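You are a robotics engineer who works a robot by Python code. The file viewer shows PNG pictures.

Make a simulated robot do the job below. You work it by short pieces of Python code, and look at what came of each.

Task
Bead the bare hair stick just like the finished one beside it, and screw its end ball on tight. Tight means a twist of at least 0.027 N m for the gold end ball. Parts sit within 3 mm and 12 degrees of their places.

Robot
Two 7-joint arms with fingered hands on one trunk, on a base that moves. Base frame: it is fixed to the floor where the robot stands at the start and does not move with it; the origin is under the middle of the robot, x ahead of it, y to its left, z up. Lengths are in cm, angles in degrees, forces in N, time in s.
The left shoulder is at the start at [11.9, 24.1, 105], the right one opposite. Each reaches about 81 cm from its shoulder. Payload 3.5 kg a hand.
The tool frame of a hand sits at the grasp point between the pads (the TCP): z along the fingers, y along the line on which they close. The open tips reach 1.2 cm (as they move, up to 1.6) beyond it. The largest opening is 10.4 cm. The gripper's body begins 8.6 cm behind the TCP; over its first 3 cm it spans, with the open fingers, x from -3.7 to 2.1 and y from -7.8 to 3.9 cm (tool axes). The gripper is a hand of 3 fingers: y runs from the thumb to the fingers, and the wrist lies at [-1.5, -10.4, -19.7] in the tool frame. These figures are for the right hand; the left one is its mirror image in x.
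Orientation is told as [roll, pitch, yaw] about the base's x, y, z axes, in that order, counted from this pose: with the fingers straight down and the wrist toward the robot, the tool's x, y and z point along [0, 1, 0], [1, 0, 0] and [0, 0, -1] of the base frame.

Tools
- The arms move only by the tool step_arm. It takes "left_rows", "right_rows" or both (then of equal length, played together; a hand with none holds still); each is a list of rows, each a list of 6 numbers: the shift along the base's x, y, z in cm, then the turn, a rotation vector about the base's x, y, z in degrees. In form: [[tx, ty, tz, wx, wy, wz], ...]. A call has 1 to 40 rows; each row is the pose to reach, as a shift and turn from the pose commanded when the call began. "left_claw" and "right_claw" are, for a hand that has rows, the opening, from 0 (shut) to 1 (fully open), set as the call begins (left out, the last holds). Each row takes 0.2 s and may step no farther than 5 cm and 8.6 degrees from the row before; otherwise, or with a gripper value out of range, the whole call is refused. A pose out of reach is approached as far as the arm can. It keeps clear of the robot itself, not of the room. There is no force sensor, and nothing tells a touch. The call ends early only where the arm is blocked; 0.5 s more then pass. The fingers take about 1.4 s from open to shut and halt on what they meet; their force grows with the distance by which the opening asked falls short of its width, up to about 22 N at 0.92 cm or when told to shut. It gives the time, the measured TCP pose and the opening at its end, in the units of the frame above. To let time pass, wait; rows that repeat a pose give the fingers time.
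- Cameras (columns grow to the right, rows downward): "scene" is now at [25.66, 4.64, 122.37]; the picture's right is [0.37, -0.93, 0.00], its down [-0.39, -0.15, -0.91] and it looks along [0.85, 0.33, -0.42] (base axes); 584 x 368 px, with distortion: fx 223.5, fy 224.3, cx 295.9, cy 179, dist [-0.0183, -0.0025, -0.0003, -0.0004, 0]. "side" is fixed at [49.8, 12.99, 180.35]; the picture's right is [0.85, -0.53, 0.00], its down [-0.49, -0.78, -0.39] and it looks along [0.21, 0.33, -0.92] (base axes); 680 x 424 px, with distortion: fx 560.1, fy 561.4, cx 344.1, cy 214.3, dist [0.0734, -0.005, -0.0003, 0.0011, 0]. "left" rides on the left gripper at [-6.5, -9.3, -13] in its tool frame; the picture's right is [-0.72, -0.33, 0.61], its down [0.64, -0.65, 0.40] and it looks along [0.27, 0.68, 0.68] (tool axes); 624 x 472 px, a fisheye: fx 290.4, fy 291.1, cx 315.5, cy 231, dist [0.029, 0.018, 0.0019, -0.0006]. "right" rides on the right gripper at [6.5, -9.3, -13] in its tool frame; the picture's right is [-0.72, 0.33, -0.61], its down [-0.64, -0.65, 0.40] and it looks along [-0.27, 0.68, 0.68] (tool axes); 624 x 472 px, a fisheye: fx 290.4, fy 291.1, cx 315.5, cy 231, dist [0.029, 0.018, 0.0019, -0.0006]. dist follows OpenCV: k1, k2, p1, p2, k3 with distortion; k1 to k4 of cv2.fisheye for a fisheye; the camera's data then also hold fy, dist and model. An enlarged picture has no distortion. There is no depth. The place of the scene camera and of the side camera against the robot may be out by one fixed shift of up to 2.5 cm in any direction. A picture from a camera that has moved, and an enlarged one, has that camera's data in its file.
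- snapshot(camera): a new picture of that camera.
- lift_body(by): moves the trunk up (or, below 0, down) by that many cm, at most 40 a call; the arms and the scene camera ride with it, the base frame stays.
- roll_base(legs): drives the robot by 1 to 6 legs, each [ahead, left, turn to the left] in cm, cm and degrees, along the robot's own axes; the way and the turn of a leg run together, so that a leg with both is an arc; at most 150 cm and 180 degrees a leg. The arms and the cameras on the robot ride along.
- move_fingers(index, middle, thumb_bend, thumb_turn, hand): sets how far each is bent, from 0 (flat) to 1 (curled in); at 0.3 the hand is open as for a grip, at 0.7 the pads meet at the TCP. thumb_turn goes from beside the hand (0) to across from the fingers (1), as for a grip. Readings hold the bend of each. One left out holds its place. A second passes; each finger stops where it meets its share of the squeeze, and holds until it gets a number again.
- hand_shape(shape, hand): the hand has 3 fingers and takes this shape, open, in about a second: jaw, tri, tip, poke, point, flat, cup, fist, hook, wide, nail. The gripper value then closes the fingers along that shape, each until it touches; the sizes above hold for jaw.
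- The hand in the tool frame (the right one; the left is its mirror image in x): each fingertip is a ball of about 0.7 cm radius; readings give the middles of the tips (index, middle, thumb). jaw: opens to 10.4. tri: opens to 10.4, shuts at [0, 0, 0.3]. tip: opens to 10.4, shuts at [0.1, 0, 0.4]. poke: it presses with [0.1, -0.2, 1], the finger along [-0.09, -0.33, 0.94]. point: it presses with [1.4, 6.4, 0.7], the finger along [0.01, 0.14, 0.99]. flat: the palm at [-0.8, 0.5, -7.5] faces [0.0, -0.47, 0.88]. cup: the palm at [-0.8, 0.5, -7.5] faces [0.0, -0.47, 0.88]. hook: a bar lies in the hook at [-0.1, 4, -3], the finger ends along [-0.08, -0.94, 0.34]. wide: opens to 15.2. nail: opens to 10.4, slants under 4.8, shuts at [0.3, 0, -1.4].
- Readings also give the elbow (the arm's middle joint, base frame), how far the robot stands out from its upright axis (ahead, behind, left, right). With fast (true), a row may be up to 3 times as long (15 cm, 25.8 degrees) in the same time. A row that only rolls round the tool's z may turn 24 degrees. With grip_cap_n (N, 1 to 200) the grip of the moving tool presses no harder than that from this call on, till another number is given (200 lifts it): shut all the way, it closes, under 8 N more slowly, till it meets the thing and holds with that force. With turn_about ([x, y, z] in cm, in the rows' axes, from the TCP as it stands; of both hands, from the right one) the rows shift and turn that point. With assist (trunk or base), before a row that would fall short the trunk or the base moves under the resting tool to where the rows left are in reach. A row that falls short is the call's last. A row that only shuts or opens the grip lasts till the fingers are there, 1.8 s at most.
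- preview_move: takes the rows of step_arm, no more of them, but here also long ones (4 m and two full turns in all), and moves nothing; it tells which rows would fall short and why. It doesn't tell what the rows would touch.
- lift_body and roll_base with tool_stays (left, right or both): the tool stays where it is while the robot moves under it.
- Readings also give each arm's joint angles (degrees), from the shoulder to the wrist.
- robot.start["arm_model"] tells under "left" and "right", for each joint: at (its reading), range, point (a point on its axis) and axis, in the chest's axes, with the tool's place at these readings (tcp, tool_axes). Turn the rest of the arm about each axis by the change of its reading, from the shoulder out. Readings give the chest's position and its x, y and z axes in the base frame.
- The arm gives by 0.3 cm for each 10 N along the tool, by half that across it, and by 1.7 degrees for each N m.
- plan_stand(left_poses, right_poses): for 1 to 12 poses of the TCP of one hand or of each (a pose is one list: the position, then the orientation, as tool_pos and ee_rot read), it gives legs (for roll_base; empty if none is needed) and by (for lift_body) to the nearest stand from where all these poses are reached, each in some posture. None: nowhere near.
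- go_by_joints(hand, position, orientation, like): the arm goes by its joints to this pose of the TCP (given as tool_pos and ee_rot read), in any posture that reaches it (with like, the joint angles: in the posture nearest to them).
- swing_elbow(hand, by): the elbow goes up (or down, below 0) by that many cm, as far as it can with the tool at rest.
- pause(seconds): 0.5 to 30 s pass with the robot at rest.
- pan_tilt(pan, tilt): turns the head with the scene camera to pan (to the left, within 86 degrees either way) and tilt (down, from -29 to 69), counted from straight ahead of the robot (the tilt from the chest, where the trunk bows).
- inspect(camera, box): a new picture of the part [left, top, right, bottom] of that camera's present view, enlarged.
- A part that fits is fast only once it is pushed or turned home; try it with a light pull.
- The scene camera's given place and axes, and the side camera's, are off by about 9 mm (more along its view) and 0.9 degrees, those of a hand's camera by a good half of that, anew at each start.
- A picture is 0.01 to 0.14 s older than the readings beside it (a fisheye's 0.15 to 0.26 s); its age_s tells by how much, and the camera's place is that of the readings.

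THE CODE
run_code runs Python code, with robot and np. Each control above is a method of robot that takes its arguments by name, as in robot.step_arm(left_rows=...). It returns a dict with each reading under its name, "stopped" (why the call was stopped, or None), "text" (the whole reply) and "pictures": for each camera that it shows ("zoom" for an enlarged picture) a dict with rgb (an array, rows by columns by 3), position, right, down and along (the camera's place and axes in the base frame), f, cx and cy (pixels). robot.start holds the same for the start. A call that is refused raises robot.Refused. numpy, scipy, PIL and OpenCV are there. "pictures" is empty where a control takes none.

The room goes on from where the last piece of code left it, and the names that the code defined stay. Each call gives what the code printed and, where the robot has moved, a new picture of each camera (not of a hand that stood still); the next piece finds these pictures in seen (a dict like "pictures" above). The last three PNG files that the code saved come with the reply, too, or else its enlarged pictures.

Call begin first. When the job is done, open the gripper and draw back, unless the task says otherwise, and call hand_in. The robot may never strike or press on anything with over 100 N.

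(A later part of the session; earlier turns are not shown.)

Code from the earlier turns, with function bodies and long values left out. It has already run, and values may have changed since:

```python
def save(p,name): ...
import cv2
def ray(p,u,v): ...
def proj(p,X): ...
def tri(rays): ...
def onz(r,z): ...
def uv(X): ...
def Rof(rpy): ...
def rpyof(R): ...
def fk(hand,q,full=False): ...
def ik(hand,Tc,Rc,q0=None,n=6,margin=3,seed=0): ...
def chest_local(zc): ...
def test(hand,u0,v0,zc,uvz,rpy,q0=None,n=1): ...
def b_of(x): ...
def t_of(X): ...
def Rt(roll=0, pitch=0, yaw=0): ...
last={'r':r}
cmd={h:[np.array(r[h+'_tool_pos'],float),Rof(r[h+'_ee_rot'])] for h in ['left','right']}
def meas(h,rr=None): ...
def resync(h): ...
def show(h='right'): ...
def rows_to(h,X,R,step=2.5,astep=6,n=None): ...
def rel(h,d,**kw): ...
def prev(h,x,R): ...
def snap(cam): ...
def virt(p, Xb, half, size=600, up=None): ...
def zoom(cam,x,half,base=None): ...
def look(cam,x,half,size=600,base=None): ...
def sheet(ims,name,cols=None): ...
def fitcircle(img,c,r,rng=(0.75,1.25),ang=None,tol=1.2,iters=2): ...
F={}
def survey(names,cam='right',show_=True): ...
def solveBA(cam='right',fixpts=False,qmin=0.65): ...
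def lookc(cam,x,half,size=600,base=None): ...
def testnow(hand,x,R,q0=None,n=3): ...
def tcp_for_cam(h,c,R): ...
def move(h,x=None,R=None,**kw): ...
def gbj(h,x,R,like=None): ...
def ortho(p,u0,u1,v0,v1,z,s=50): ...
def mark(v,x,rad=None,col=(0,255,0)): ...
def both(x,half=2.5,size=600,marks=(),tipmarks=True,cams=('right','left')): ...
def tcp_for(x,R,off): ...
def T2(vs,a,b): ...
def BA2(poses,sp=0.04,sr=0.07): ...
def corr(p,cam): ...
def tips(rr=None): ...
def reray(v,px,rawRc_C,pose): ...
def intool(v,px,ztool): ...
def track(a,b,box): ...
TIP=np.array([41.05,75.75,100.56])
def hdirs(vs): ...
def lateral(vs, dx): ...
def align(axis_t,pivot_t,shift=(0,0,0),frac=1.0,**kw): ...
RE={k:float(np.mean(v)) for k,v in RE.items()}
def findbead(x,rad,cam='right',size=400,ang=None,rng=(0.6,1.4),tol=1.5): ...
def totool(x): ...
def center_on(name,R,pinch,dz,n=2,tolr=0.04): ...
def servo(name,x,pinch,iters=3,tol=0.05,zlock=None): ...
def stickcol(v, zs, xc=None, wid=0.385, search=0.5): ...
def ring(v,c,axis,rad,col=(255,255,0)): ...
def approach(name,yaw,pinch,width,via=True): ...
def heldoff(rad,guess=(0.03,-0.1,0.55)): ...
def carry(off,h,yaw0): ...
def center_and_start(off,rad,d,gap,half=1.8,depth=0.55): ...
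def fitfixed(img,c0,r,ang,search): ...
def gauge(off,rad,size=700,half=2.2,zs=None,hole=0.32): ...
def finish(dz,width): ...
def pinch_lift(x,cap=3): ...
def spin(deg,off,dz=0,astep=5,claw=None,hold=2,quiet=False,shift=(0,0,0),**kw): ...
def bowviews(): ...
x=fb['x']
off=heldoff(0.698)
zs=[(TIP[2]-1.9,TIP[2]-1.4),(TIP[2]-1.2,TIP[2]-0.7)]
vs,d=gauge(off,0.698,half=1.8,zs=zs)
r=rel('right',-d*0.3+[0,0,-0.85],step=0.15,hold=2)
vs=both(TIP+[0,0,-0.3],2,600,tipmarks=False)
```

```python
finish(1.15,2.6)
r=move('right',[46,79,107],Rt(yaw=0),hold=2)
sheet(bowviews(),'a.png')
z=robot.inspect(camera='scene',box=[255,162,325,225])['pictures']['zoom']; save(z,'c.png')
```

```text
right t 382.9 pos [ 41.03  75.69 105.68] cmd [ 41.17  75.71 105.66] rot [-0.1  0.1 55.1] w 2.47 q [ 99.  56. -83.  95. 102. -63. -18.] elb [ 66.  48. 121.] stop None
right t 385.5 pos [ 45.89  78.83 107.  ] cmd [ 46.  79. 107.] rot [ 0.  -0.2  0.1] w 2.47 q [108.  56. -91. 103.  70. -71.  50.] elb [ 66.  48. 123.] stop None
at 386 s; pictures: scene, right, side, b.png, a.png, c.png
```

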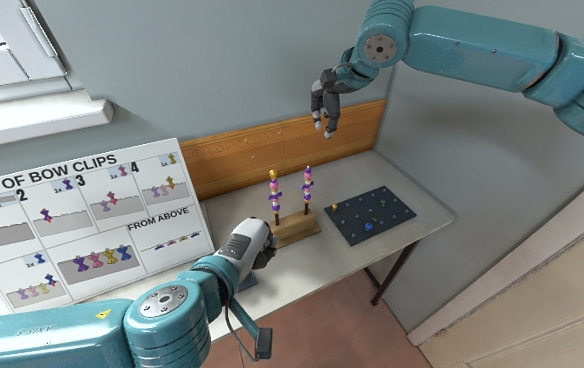

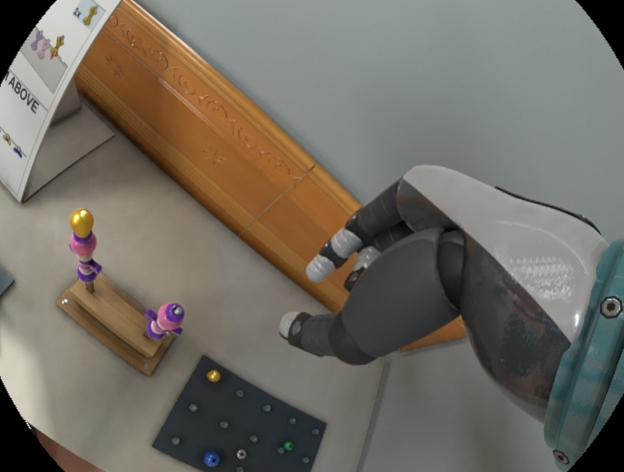

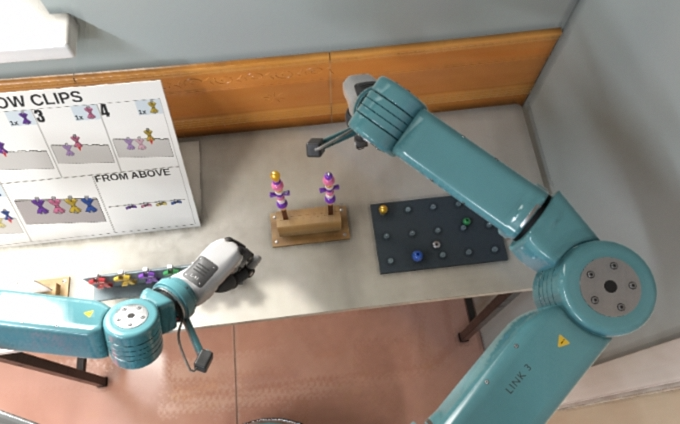

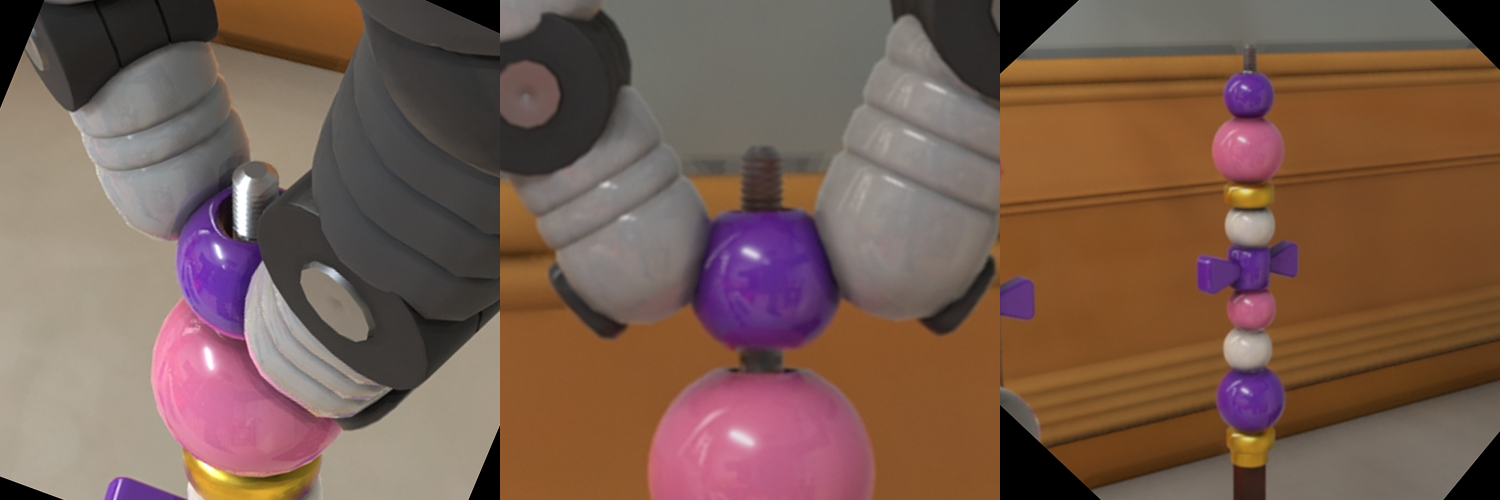

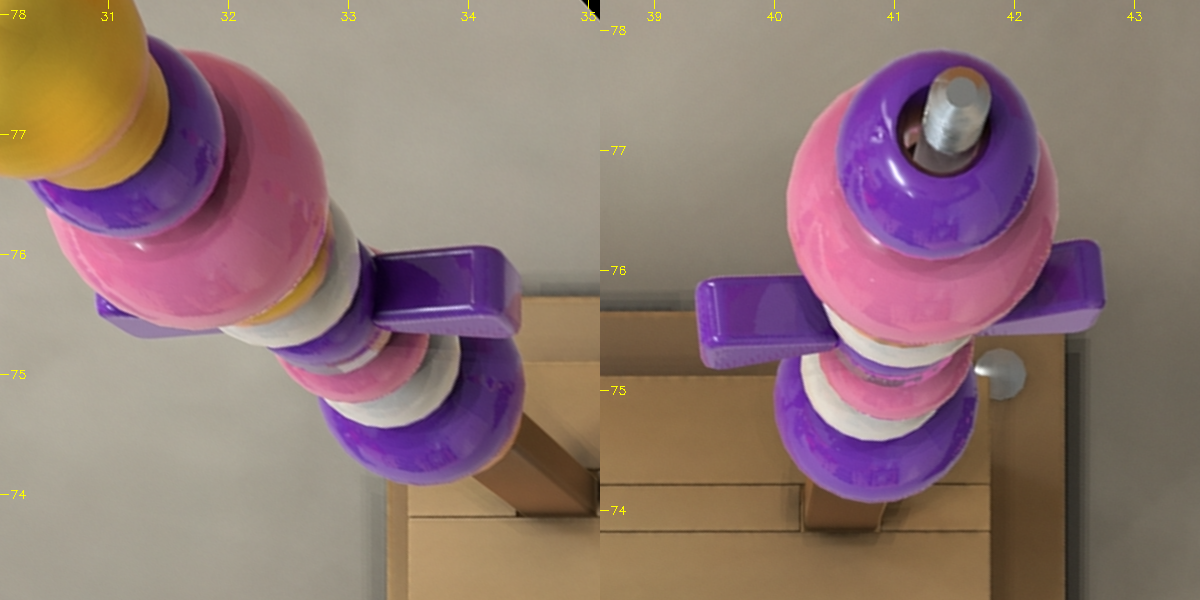

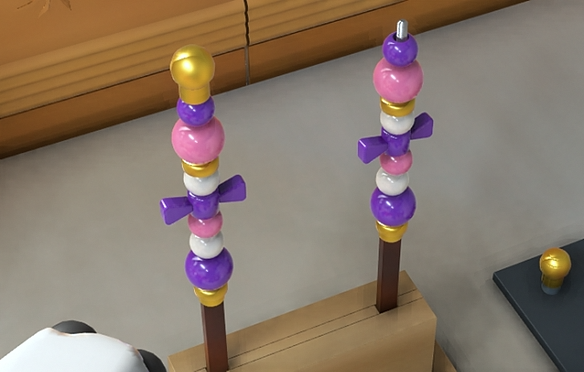

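```python
RE['ball']=0.796
Rp=Rt(yaw=20); x=F['ball'][0]+[0,0,0.1]; PINCH_G=np.array([0.04,-0.1,0.30])
r=move('right',[55,76,105],Rt(yaw=15),quiet=True)
r=move('right',tcp_for(x+[2,0,9],Rp,PINCH_G),Rp,claw=3.0/10.4,quiet=True)
r=move('right',tcp_for(x+[0,0,2],Rp,PINCH_G),Rp,step=1.2,hold=2)
angb=np.r_[np.arange(130,360,3),np.arange(0,40,3)]
fb=findbead(x,0.796,ang=angb); print(fb['x'],fb['q'],x); x=(fb['x']+x)/2
r=move('right',tcp_for(x,Rp,PINCH_G),Rp,step=0.5,hold=2)
for i in range(3):
    fb=findbead(x,0.796,ang=angb); x=fb['x']; e=totool(x)-PINCH_G; print(fb['q'],x,e)
    if np.abs(e).max()<0.07 or fb['q']<0.5 or i==2: break
    r=move('right',tcp_for(x,Rp,PINCH_G),Rp,step=0.3,hold=2,quiet=True)
print(last['r']['right_fingertips'])
va=both(x,2.8,600,tipmarks=False); sheet([fb['v']]+va,'a.png')
```

```text
right t 390.6 pos [51.31 76.87 82.92] cmd [51.36 76.96 83.02] rot [-0.1  0.1 20.1] w 2.8 q [  81.   61. -100.   91.   66.  -30.   22.] elb [ 67.  45. 114.] stop None
[51.38 76.62 80.98] 0.5824175824175825 [51.35 76.86 80.72]
right t 391.9 pos [51.27 76.79 81.2 ] cmd [51.37 76.84 81.15] rot [-0.1  0.1 20.1] w 2.8 q [  78.   60. -100.   89.   65.  -28.   23.] elb [ 67.  45. 113.] stop None
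0.7692307692307693 [51.4  76.79 80.76] [-0.05  0.04  0.09]
0.7582417582417582 [51.36 76.74 80.81] [ 0.05 -0.04 -0.05]
[[0.0, 2.21, 0.44], [-0.9, -0.33, -4.68], [0.05, -2.33, 0.31]]
at 393 s; pictures: scene, right, side, a.png
```

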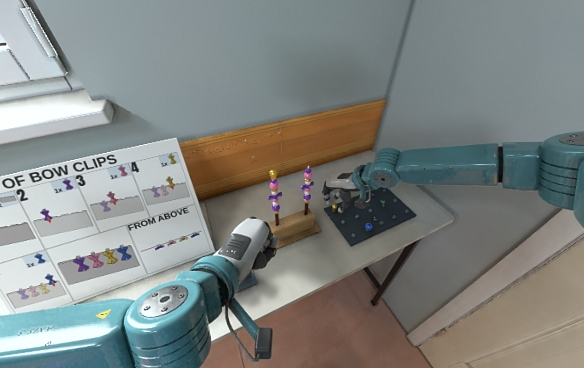

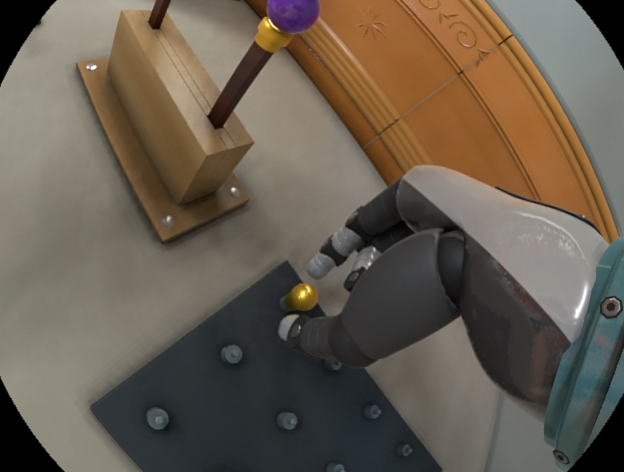

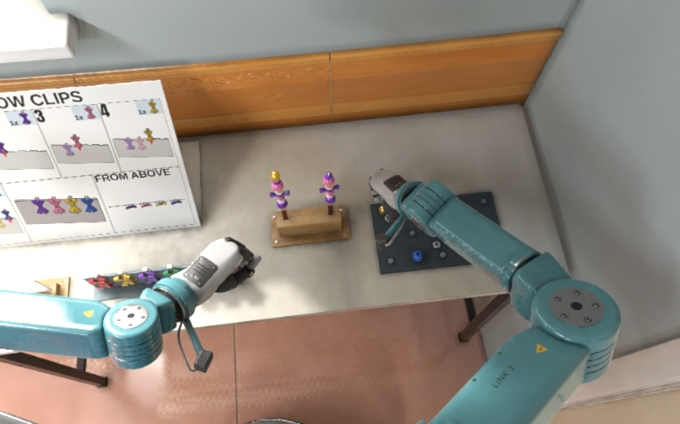

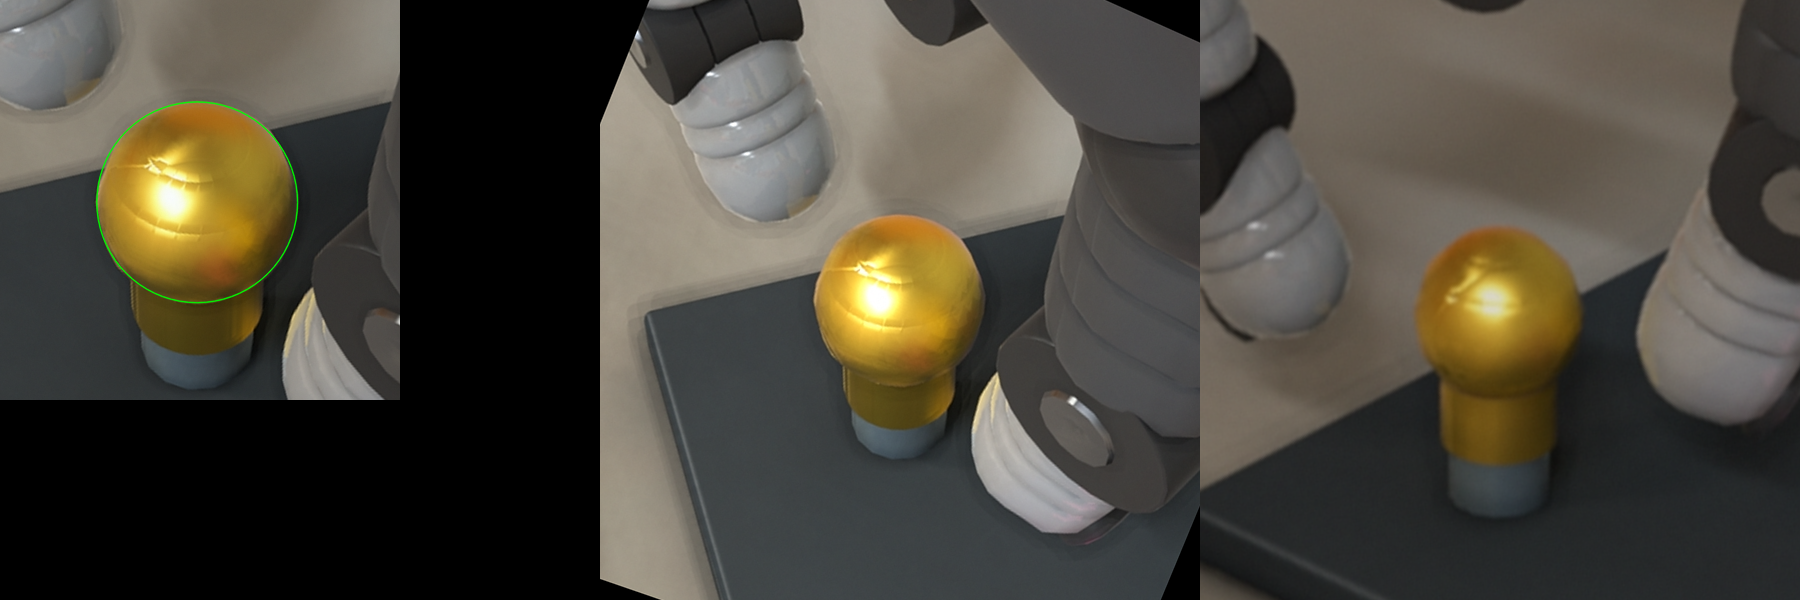

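```python
r=pinch_lift(x,cap=4)
off=heldoff(0.796,(0.04,-0.1,0.35))
if r['right_gripper_width']>0.7 and abs(off[2]-0.4)<0.4:
    r=carry(off,2.3,20)
    vs=both(TIP+[0,0,1.0],2.2,770,tipmarks=False); sheet(vs,'a.png')
```

```text
right t 394.4 pos [51.21 76.86 80.88] cmd [51.4  76.9  81.06] rot [-0.1  0.1 20.1] w 0.86 q [  78.   60. -100.   88.   65.  -28.   22.] elb [ 67.  45. 114.] stop None
[[0.04, 1.06, 0.39], [-0.91, -0.35, -5.43], [-0.02, -1.48, 0.34]]
right t 395.7 pos [51.34 76.87 81.87] cmd [51.4  76.9  81.96] rot [-0.1  0.1 20.1] w 0.86 q [ 79.  61. -99.  90.  66. -29.  22.] elb [ 67.  45. 114.] stop None
held at [-0.19  0.25  0.81] q 0.6153846153846154
right t 403.0 pos [ 40.99  75.78 103.23] cmd [ 40.99  75.84 103.21] rot [ 0.1  0.1 55.1] w 0.83 q [100.  56. -88.  96. 103. -59. -19.] elb [ 66.  48. 121.] stop None
at 403 s; pictures: scene, right, side, b.png, a.png
```

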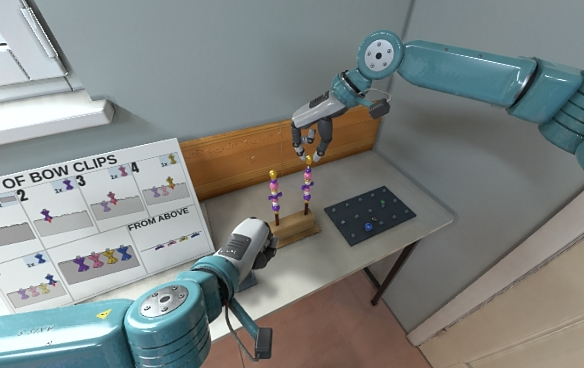

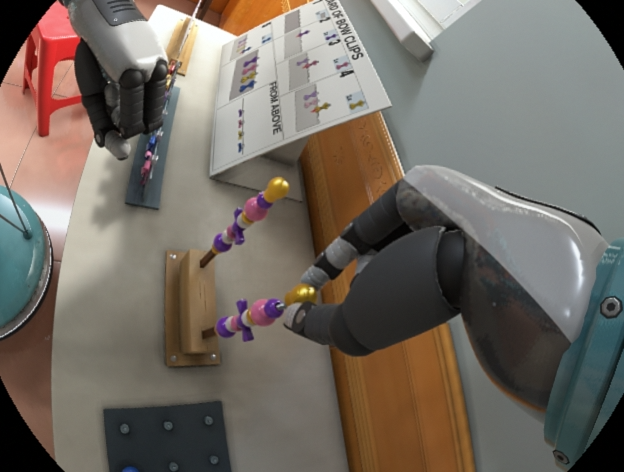

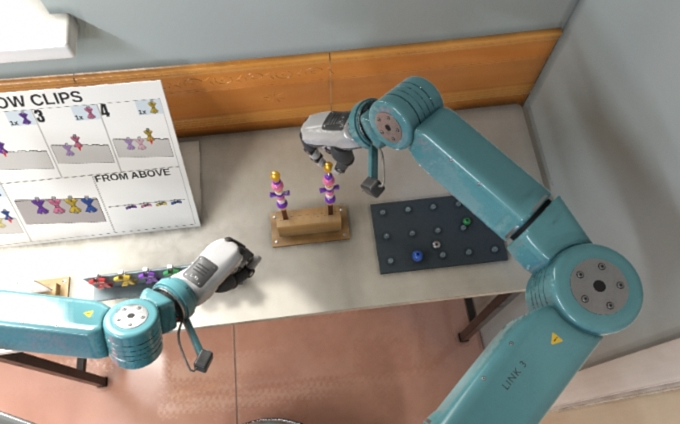

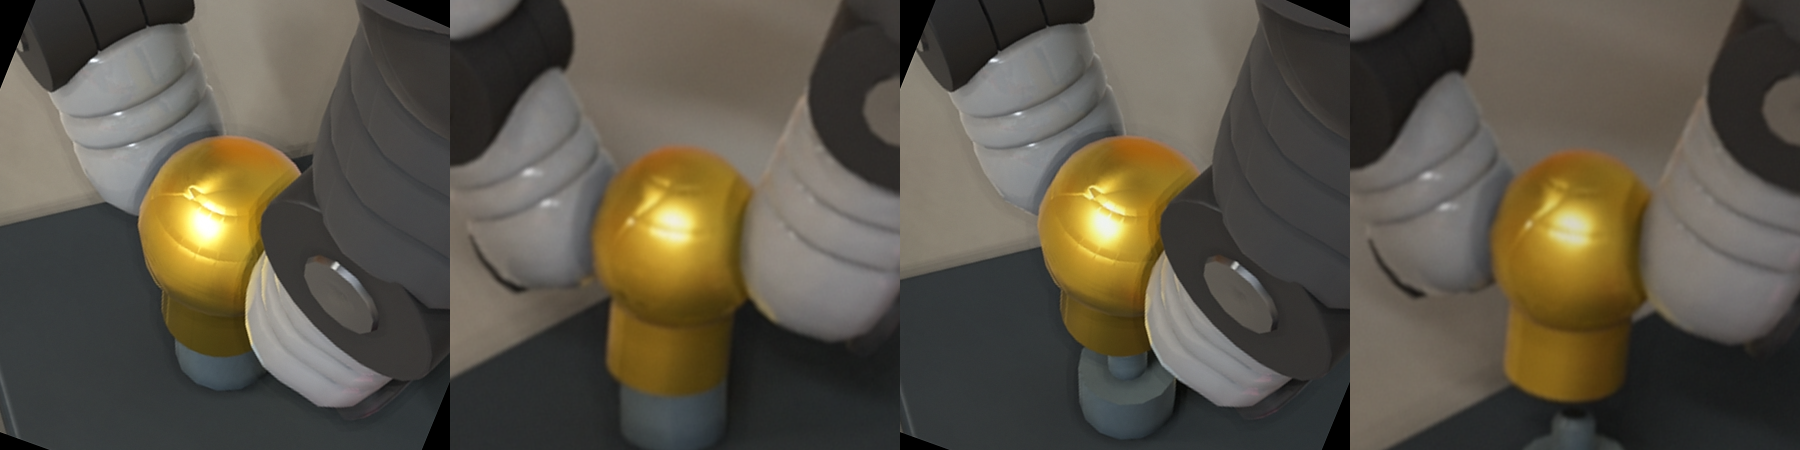

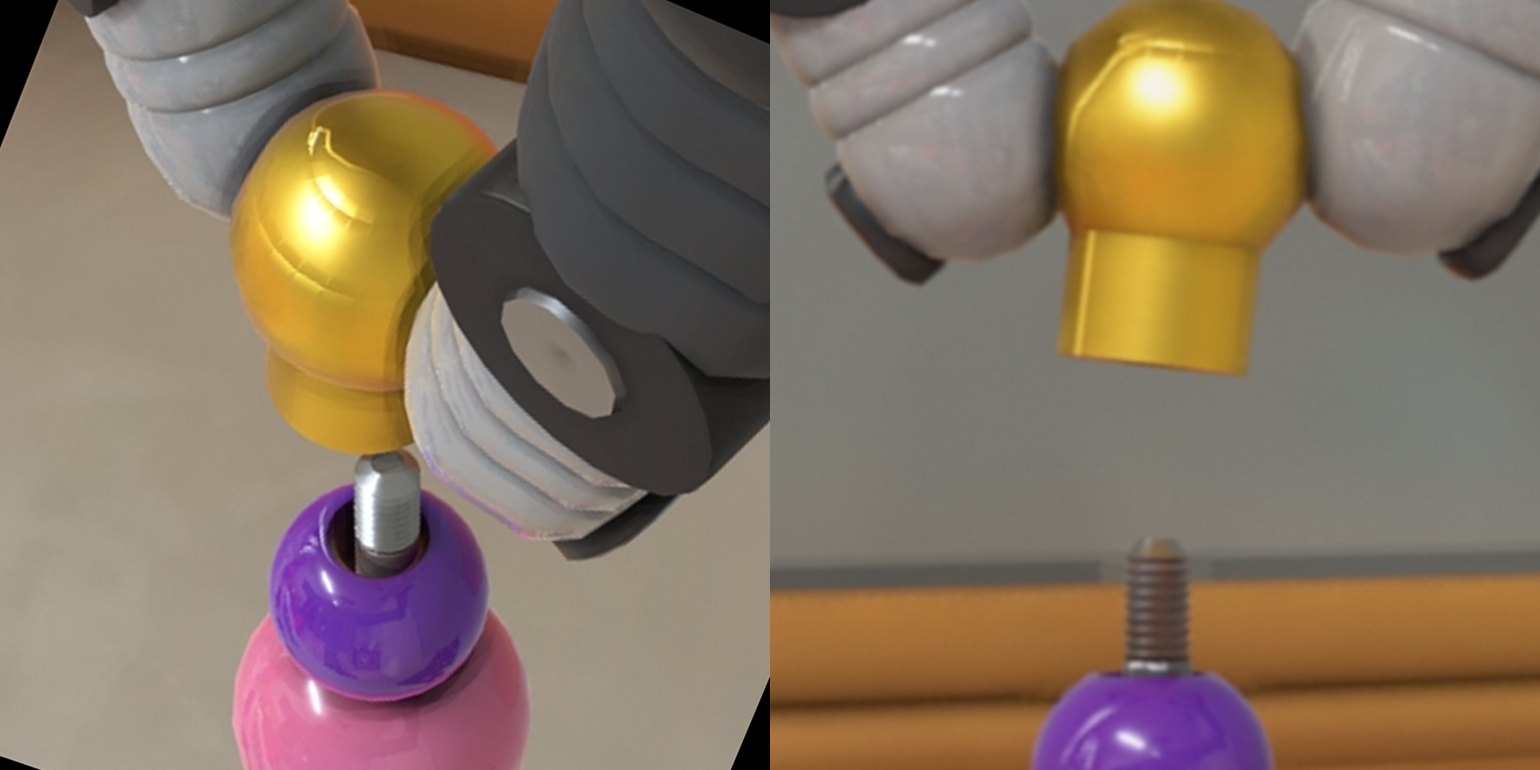

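```python
t=lateral(vs,[0.06,0.115]); d=lateral(vs,[-0.155,-0.03]); print(t,d)
r=align(t+[0,0,1],TIP+[0,0,0.95]+d,-d+[0,0,-0.3],astep=2,hold=2)
vs=both(TIP+[0,0,0.9],2.2,770,tipmarks=False); sheet(vs,'a.png')
```

```text
[ 0.09 -0.08  0.  ] [-0.12 -0.12  0.  ]
right t 404.3 pos [ 40.96  76.03 102.88] cmd [ 40.97  76.09 102.89] rot [ 0.6  6.8 55.1] w 0.83 q [102.  52. -90.  91. 102. -65. -17.] elb [ 64.  50. 121.] stop None
at 404 s; pictures: scene, right, side, a.png
```

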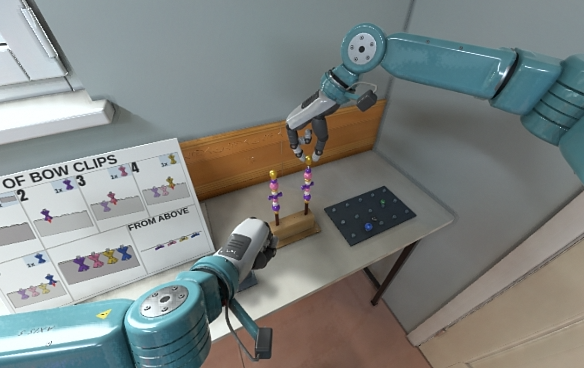

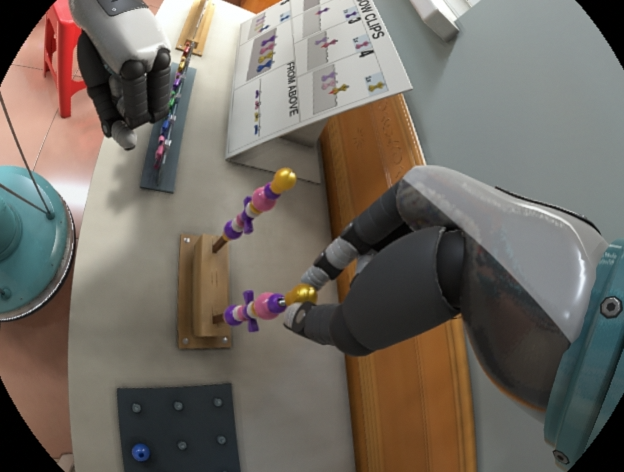

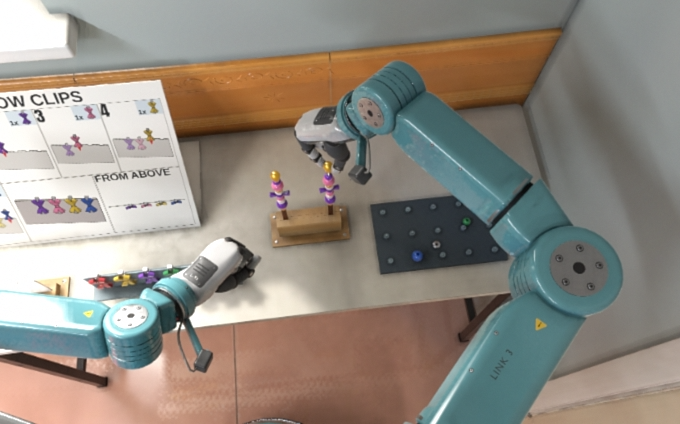

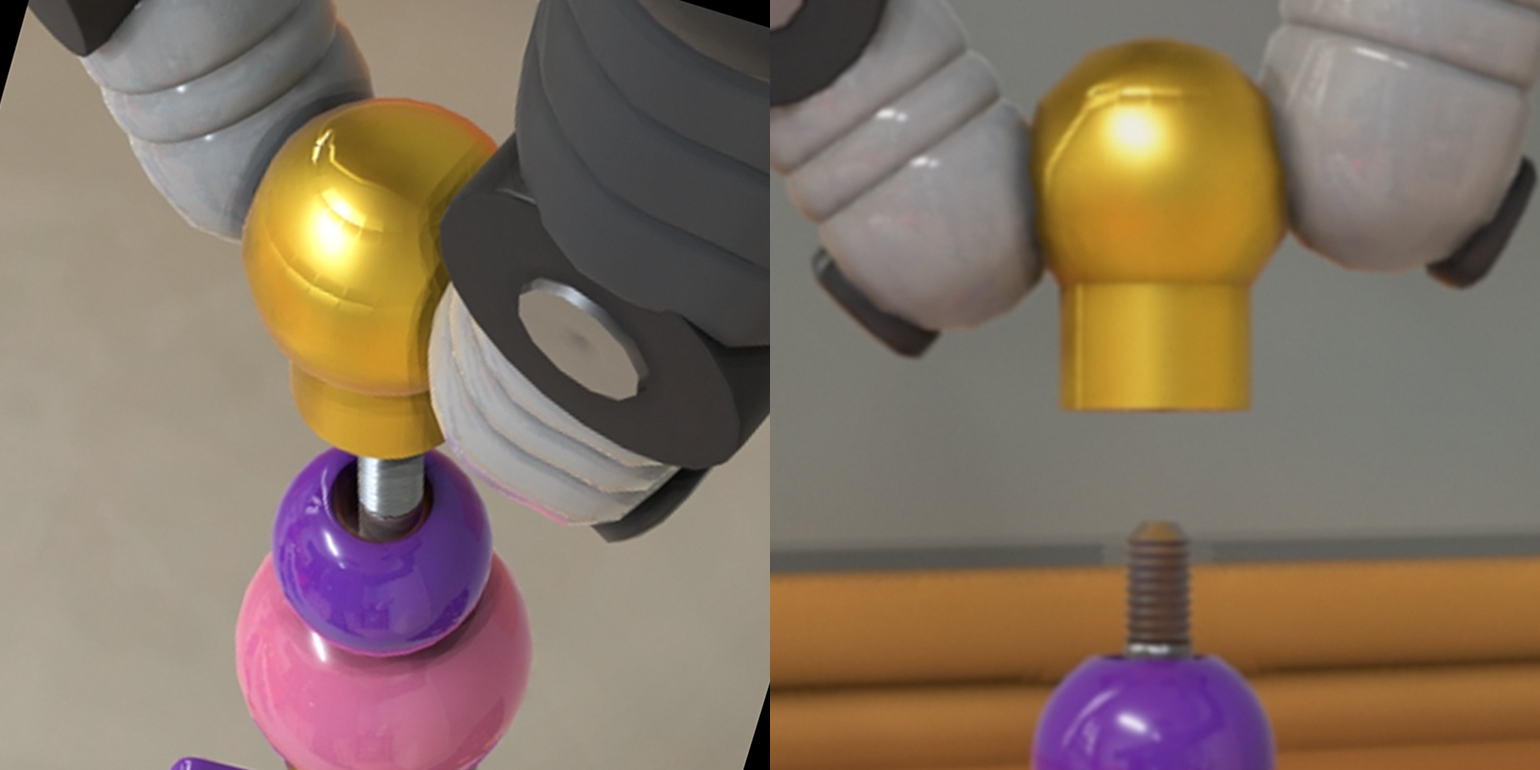

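```python
for deg in (-130,75):
    n=int(abs(deg)/5); print(robot.preview_move(right_rows=[[0,0,-1.0*k/n,0,0,deg*k/n] for k in range(1,n+1)])['text'])
r=rel('right',[0.015,0,-0.5],step=0.2,hold=2)
va=both(TIP+[0,0,0.5],1.8,600,tipmarks=False)
sheet(va,'a.png')
```

```text
every row is in reach
right fingertips at the last pose, as now bent (base frame): [[71.2, 50.3, 101.3], [70.3, 49.4, 107.3], [68.6, 50.7, 101.7]]
every row is in reach
right fingertips at the last pose, as now bent (base frame): [[69.1, 50.1, 101.3], [69.6, 51.3, 107.3], [71.6, 50.8, 101.7]]
right t 405.4 pos [ 41.03  76.06 102.32] cmd [ 40.98  76.09 102.39] rot [ 0.6  6.7 55.1] w 0.83 q [102.  52. -90.  91. 102. -64. -18.] elb [ 64.  50. 121.] stop None
at 405 s; pictures: scene, right, side, a.png
```

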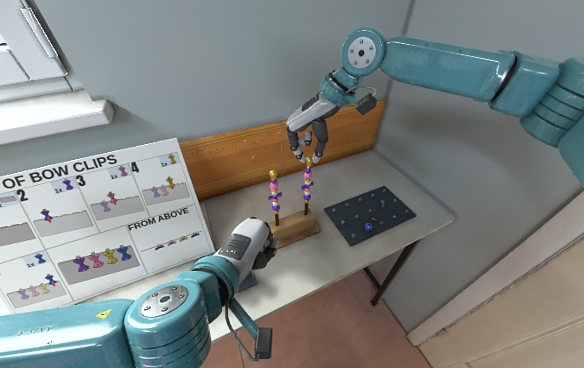

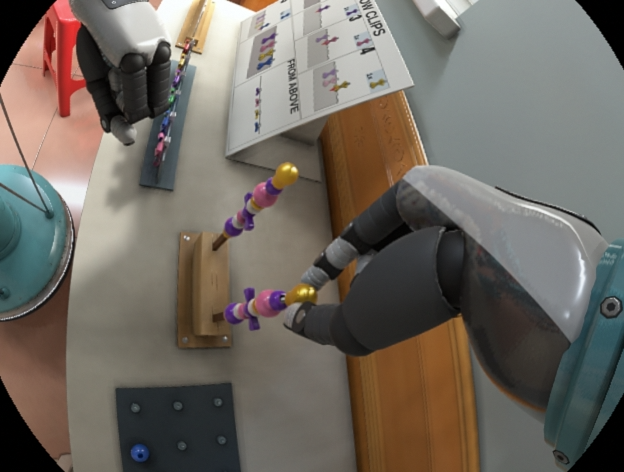

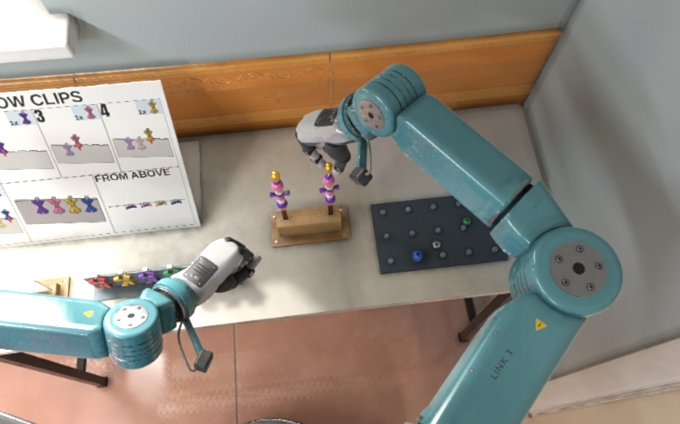

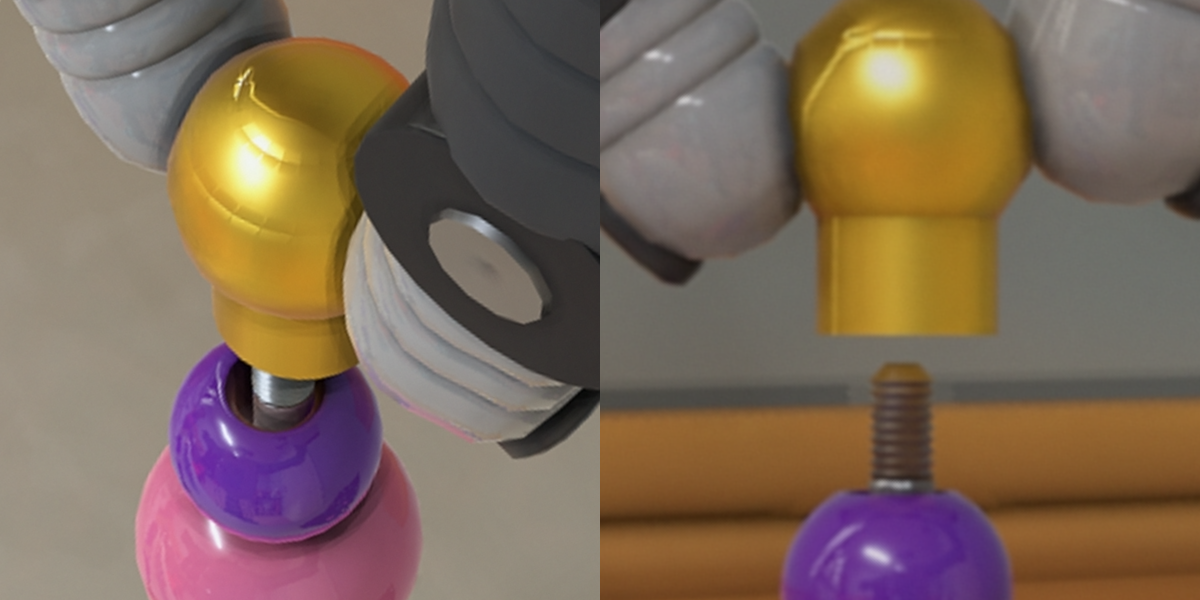

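```python
c,rr,q=fitfixed(va[0]['raw'],(304,176),0.796*va[0]['f']/np.linalg.norm(b_of(TIP+[0,0,1.45])-va[0]['position']),np.r_[np.arange(130,320,2)],12)
offg=intool(va[0],c,0.38); print(c,rr,offg)
r=rel('right',[0,0,0.4],hold=1,quiet=True)
r=spin(60,offg,astep=5)
vs=both(TIP+[0,0,0.7],2,700,tipmarks=False); sheet(vs,'a.png')
```

```text
[307.5 175.5] 138.88441987088837 [ 0.03 -0.05  0.38]
right t 408.8 pos [ 40.91  75.95 102.68] cmd [ 40.94  76.   102.79] rot [  0.5   6.6 115.2] w 0.83 q [100.  36. -85.  62. 119. -95. -85.] elb [ 57.  55. 121.] stop None
at 409 s; pictures: scene, right, side, a.png
```

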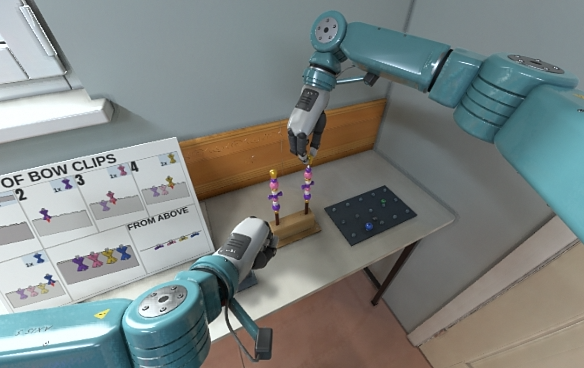

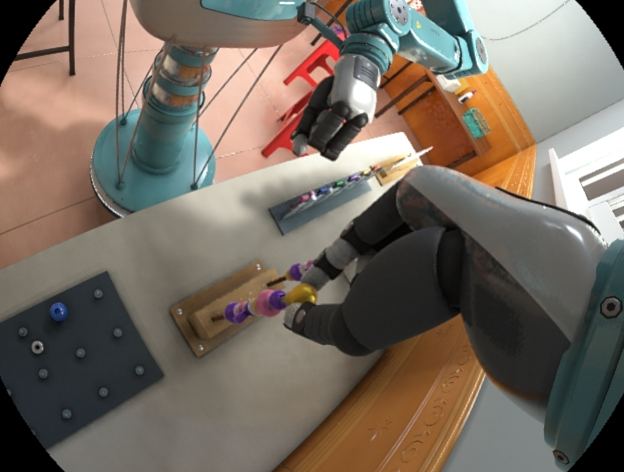

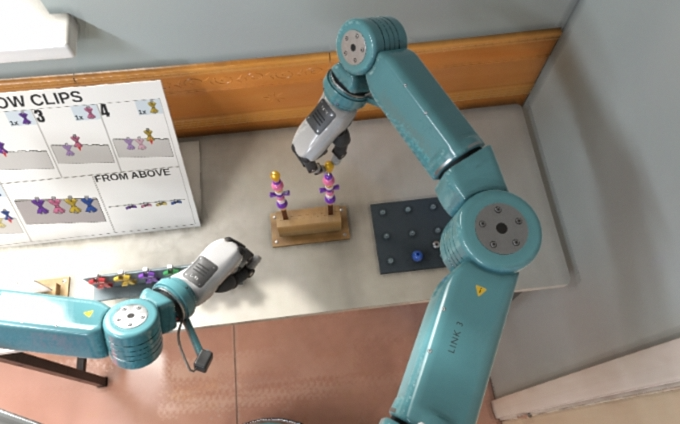

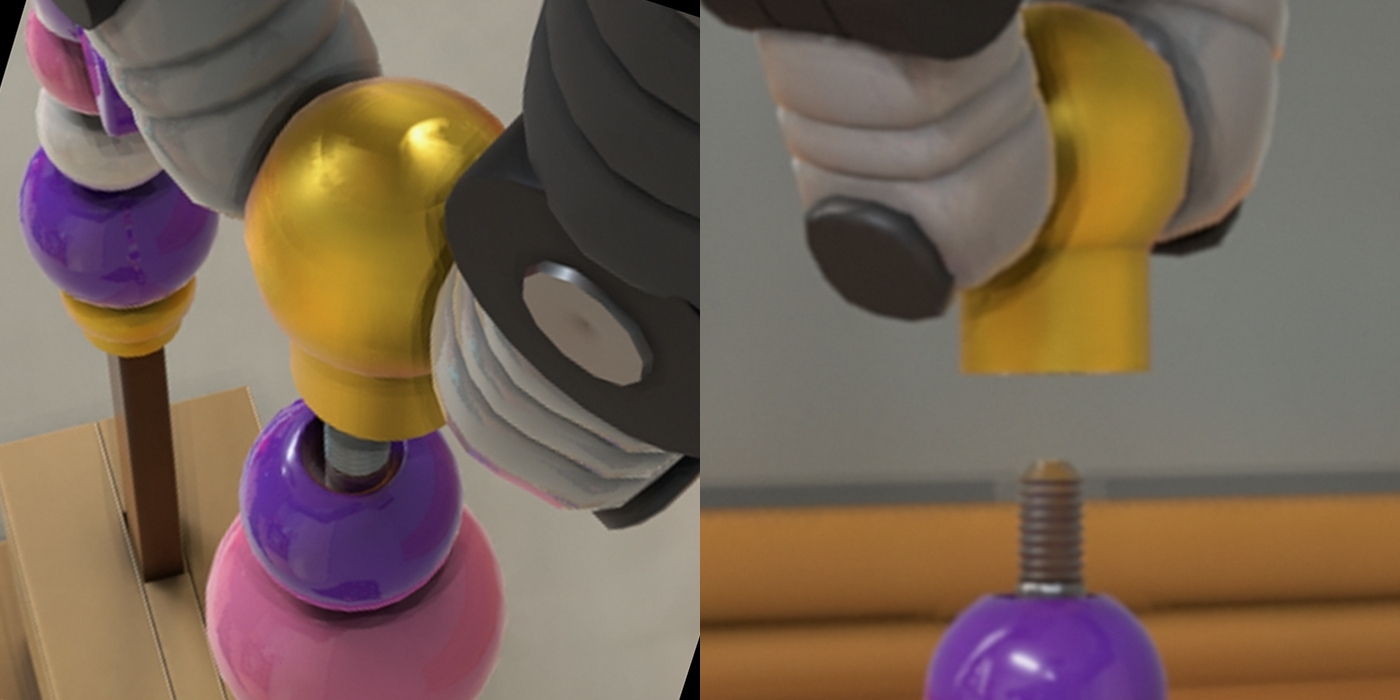

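```python
d=lateral(vs,[0.18,0.03]); print(d)
r=rel('right',-d*0.9+[0,0,-0.33],step=0.2,hold=2)
vs=both(TIP+[0,0,0.7],2,700,tipmarks=False); sheet(vs,'a.png')
```

```text
[0.14 0.15 0.  ]
right t 409.7 pos [ 40.76  75.9  102.48] cmd [ 40.81  75.87 102.46] rot [  0.6   6.6 115.1] w 0.83 q [ 99.  36. -85.  63. 119. -94. -85.] elb [ 58.  55. 121.] stop None
at 410 s; pictures: scene, side, a.png
```

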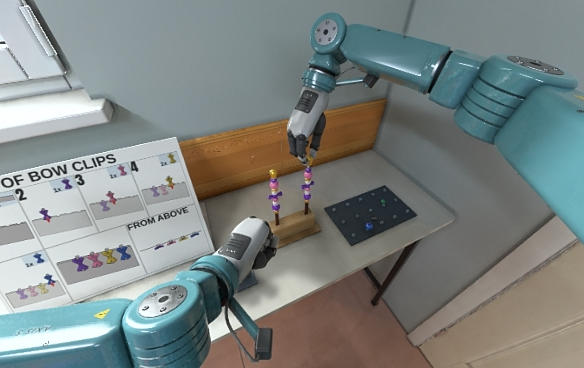

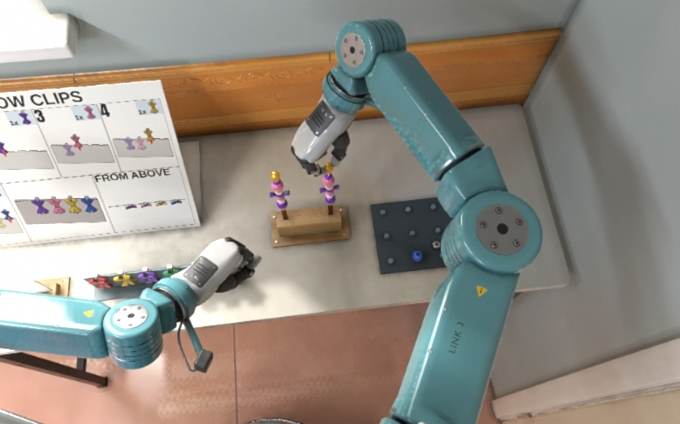

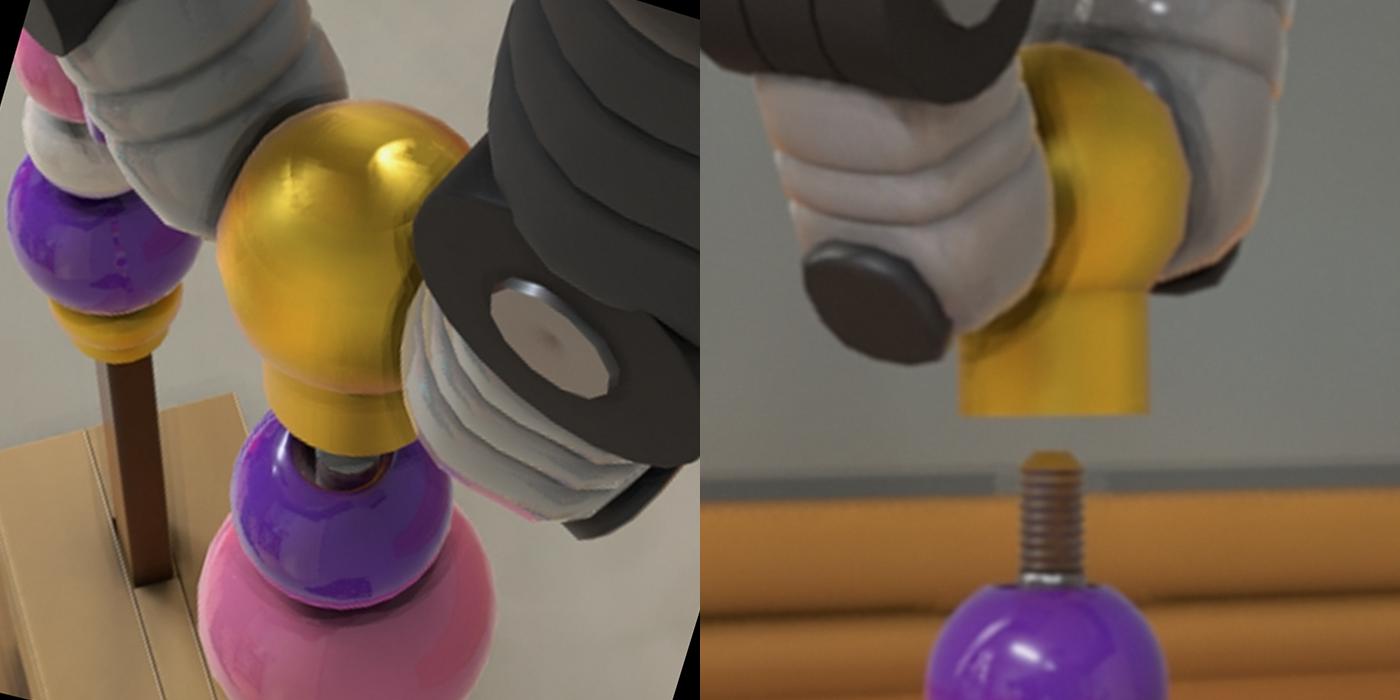

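```python
def sideview(half=1.5,size=600,dz=0.2): 
    return lookc('left',TIP+[0,0,dz],half,size)
def neckgap(v,half=1.5):
    im=v['rgb']; s=im.shape[0]/2/half; hsv=cv2.cvtColor(im,cv2.COLOR_RGB2HSV).astype(float)
    pur=(hsv[...,0]>120)&(hsv[...,0]<160)&(hsv[...,1]>110); c=im.shape[1]//2
    cols=np.r_[c-int(.3*s):c-int(.22*s),c+int(.22*s):c+int(.3*s)]
    ytop=np.median([np.argmax(pur[:,k]) for k in cols])
    gold=(hsv[...,0]>=19)&(hsv[...,0]<35)&(hsv[...,1]>150)
    gold=cv2.morphologyEx(gold.astype(np.uint8),cv2.MORPH_OPEN,np.ones((5,5)))>0
    yb=np.median([np.nonzero(gold[:int(ytop),k])[0].max() if gold[:int(ytop),k].any() else 0 for k in cols])
    return round((ytop-yb)/s,3),ytop,yb
d=lateral(vs,[0.07,0.015])
r=rel('right',-d*0.6+[0,0,-0.3],step=0.1,hold=2)
ims=[sideview()]; print(neckgap(ims[-1]))
for i in range(2):
    r=rel('right',[0,0,-0.12],step=0.1,hold=2)
    ims.append(sideview()); print(neckgap(ims[-1]))
sheet(ims,'a.png')
```

```text
right t 411.0 pos [ 40.79  75.78 102.09] cmd [ 40.77  75.83 102.16] rot [  0.6   6.6 115.1] w 0.83 q [ 99.  36. -85.  64. 119. -94. -85.] elb [ 57.  55. 120.] stop None
(np.float64(0.68), np.float64(478.0), np.float64(342.0))
right t 411.9 pos [ 40.78  75.85 102.13] cmd [ 40.77  75.83 102.04] rot [  0.6   6.6 115.1] w 0.83 q [ 99.  36. -85.  64. 119. -94. -85.] elb [ 57.  55. 120.] stop None
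(np.float64(0.52), np.float64(477.0), np.float64(373.0))
right t 412.8 pos [ 40.81  75.9  101.86] cmd [ 40.77  75.83 101.92] rot [  0.5   6.6 115.1] w 0.83 q [ 99.  36. -85.  64. 119. -94. -85.] elb [ 57.  55. 120.] stop None
(np.float64(0.512), np.float64(480.0), np.float64(377.5))
at 413 s; pictures: scene, right, side, a.png
```

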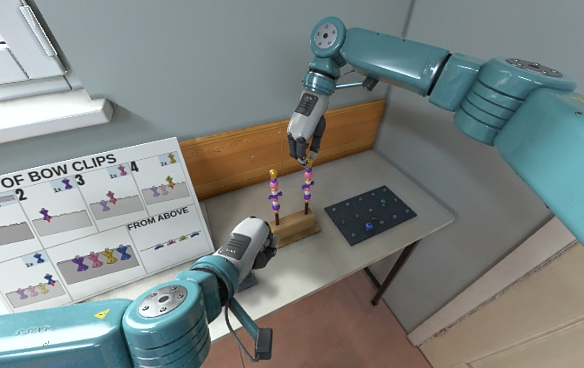

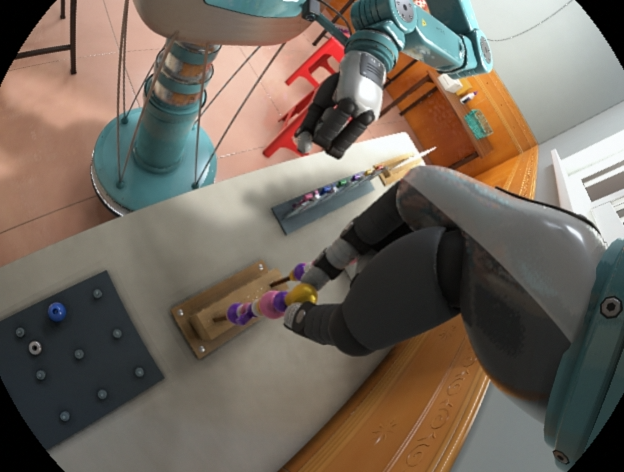

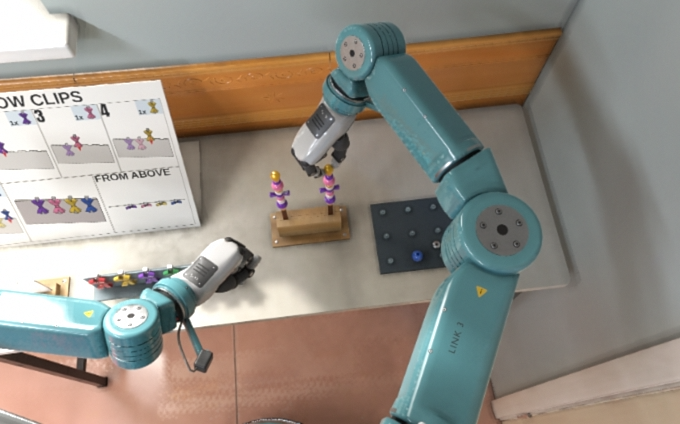

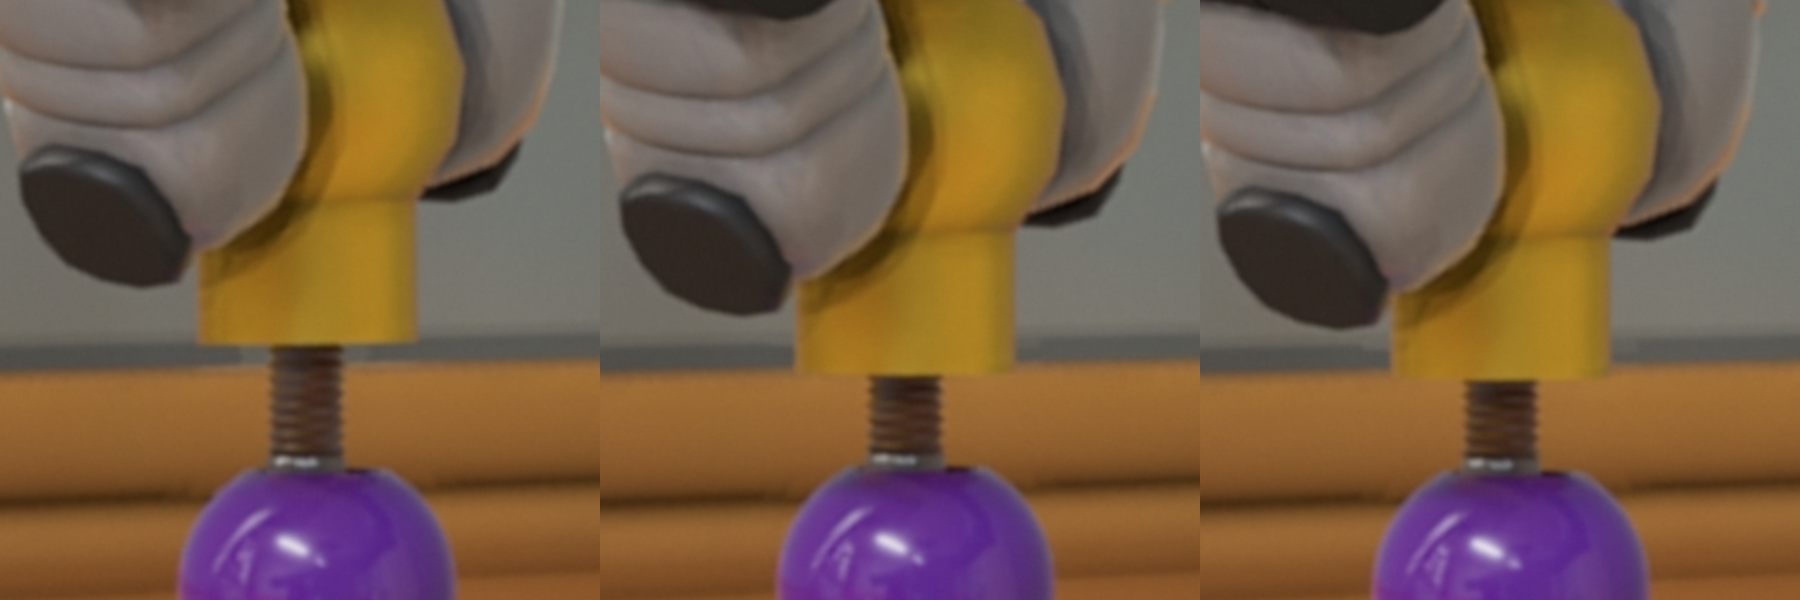

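```python
def ballcmd(o): X,R=cmd['right']; return t_of(X+R@o)
print(ballcmd(offg))
ims=[]
for seg,sh in [(-45,(0.08,0.06,0)),(-45,(0.03,0.03,0))]:
    r=spin(seg,offg,dz=-0.015,astep=4,shift=sh)
    v=both(TIP+[0,0,0.3],1.8,500,tipmarks=False); ims+=v; print(neckgap(sideview()),r['right_fingertips'])
sheet(ims,'a.png',2)
```

```text
[ 40.87  75.84 101.55]
right t 415.7 pos [ 40.66  75.96 101.79] cmd [ 40.88  75.96 101.9 ] rot [ 0.7  6.7 70.1] w 0.81 q [100.  49. -88.  85. 109. -69. -37.] elb [ 63.  51. 120.] stop None
(np.float64(0.512), np.float64(482.5), np.float64(380.0)) [[0.04, 1.06, 0.39], [-0.85, -0.29, -5.5], [-0.02, -1.46, 0.23]]
right t 418.6 pos [ 41.02  76.04 101.92] cmd [ 40.98  76.03 101.89] rot [ 0.5  6.5 25.3] w 0.87 q [106.  54. -96. 102.  83. -62.  26.] elb [ 65.  48. 122.] stop None
(np.float64(0.5), np.float64(479.5), np.float64(379.5)) [[0.04, 1.06, 0.39], [-0.85, -0.29, -5.5], [0.02, -1.39, 0.31]]
at 419 s; pictures: scene, right, side, a.png
```

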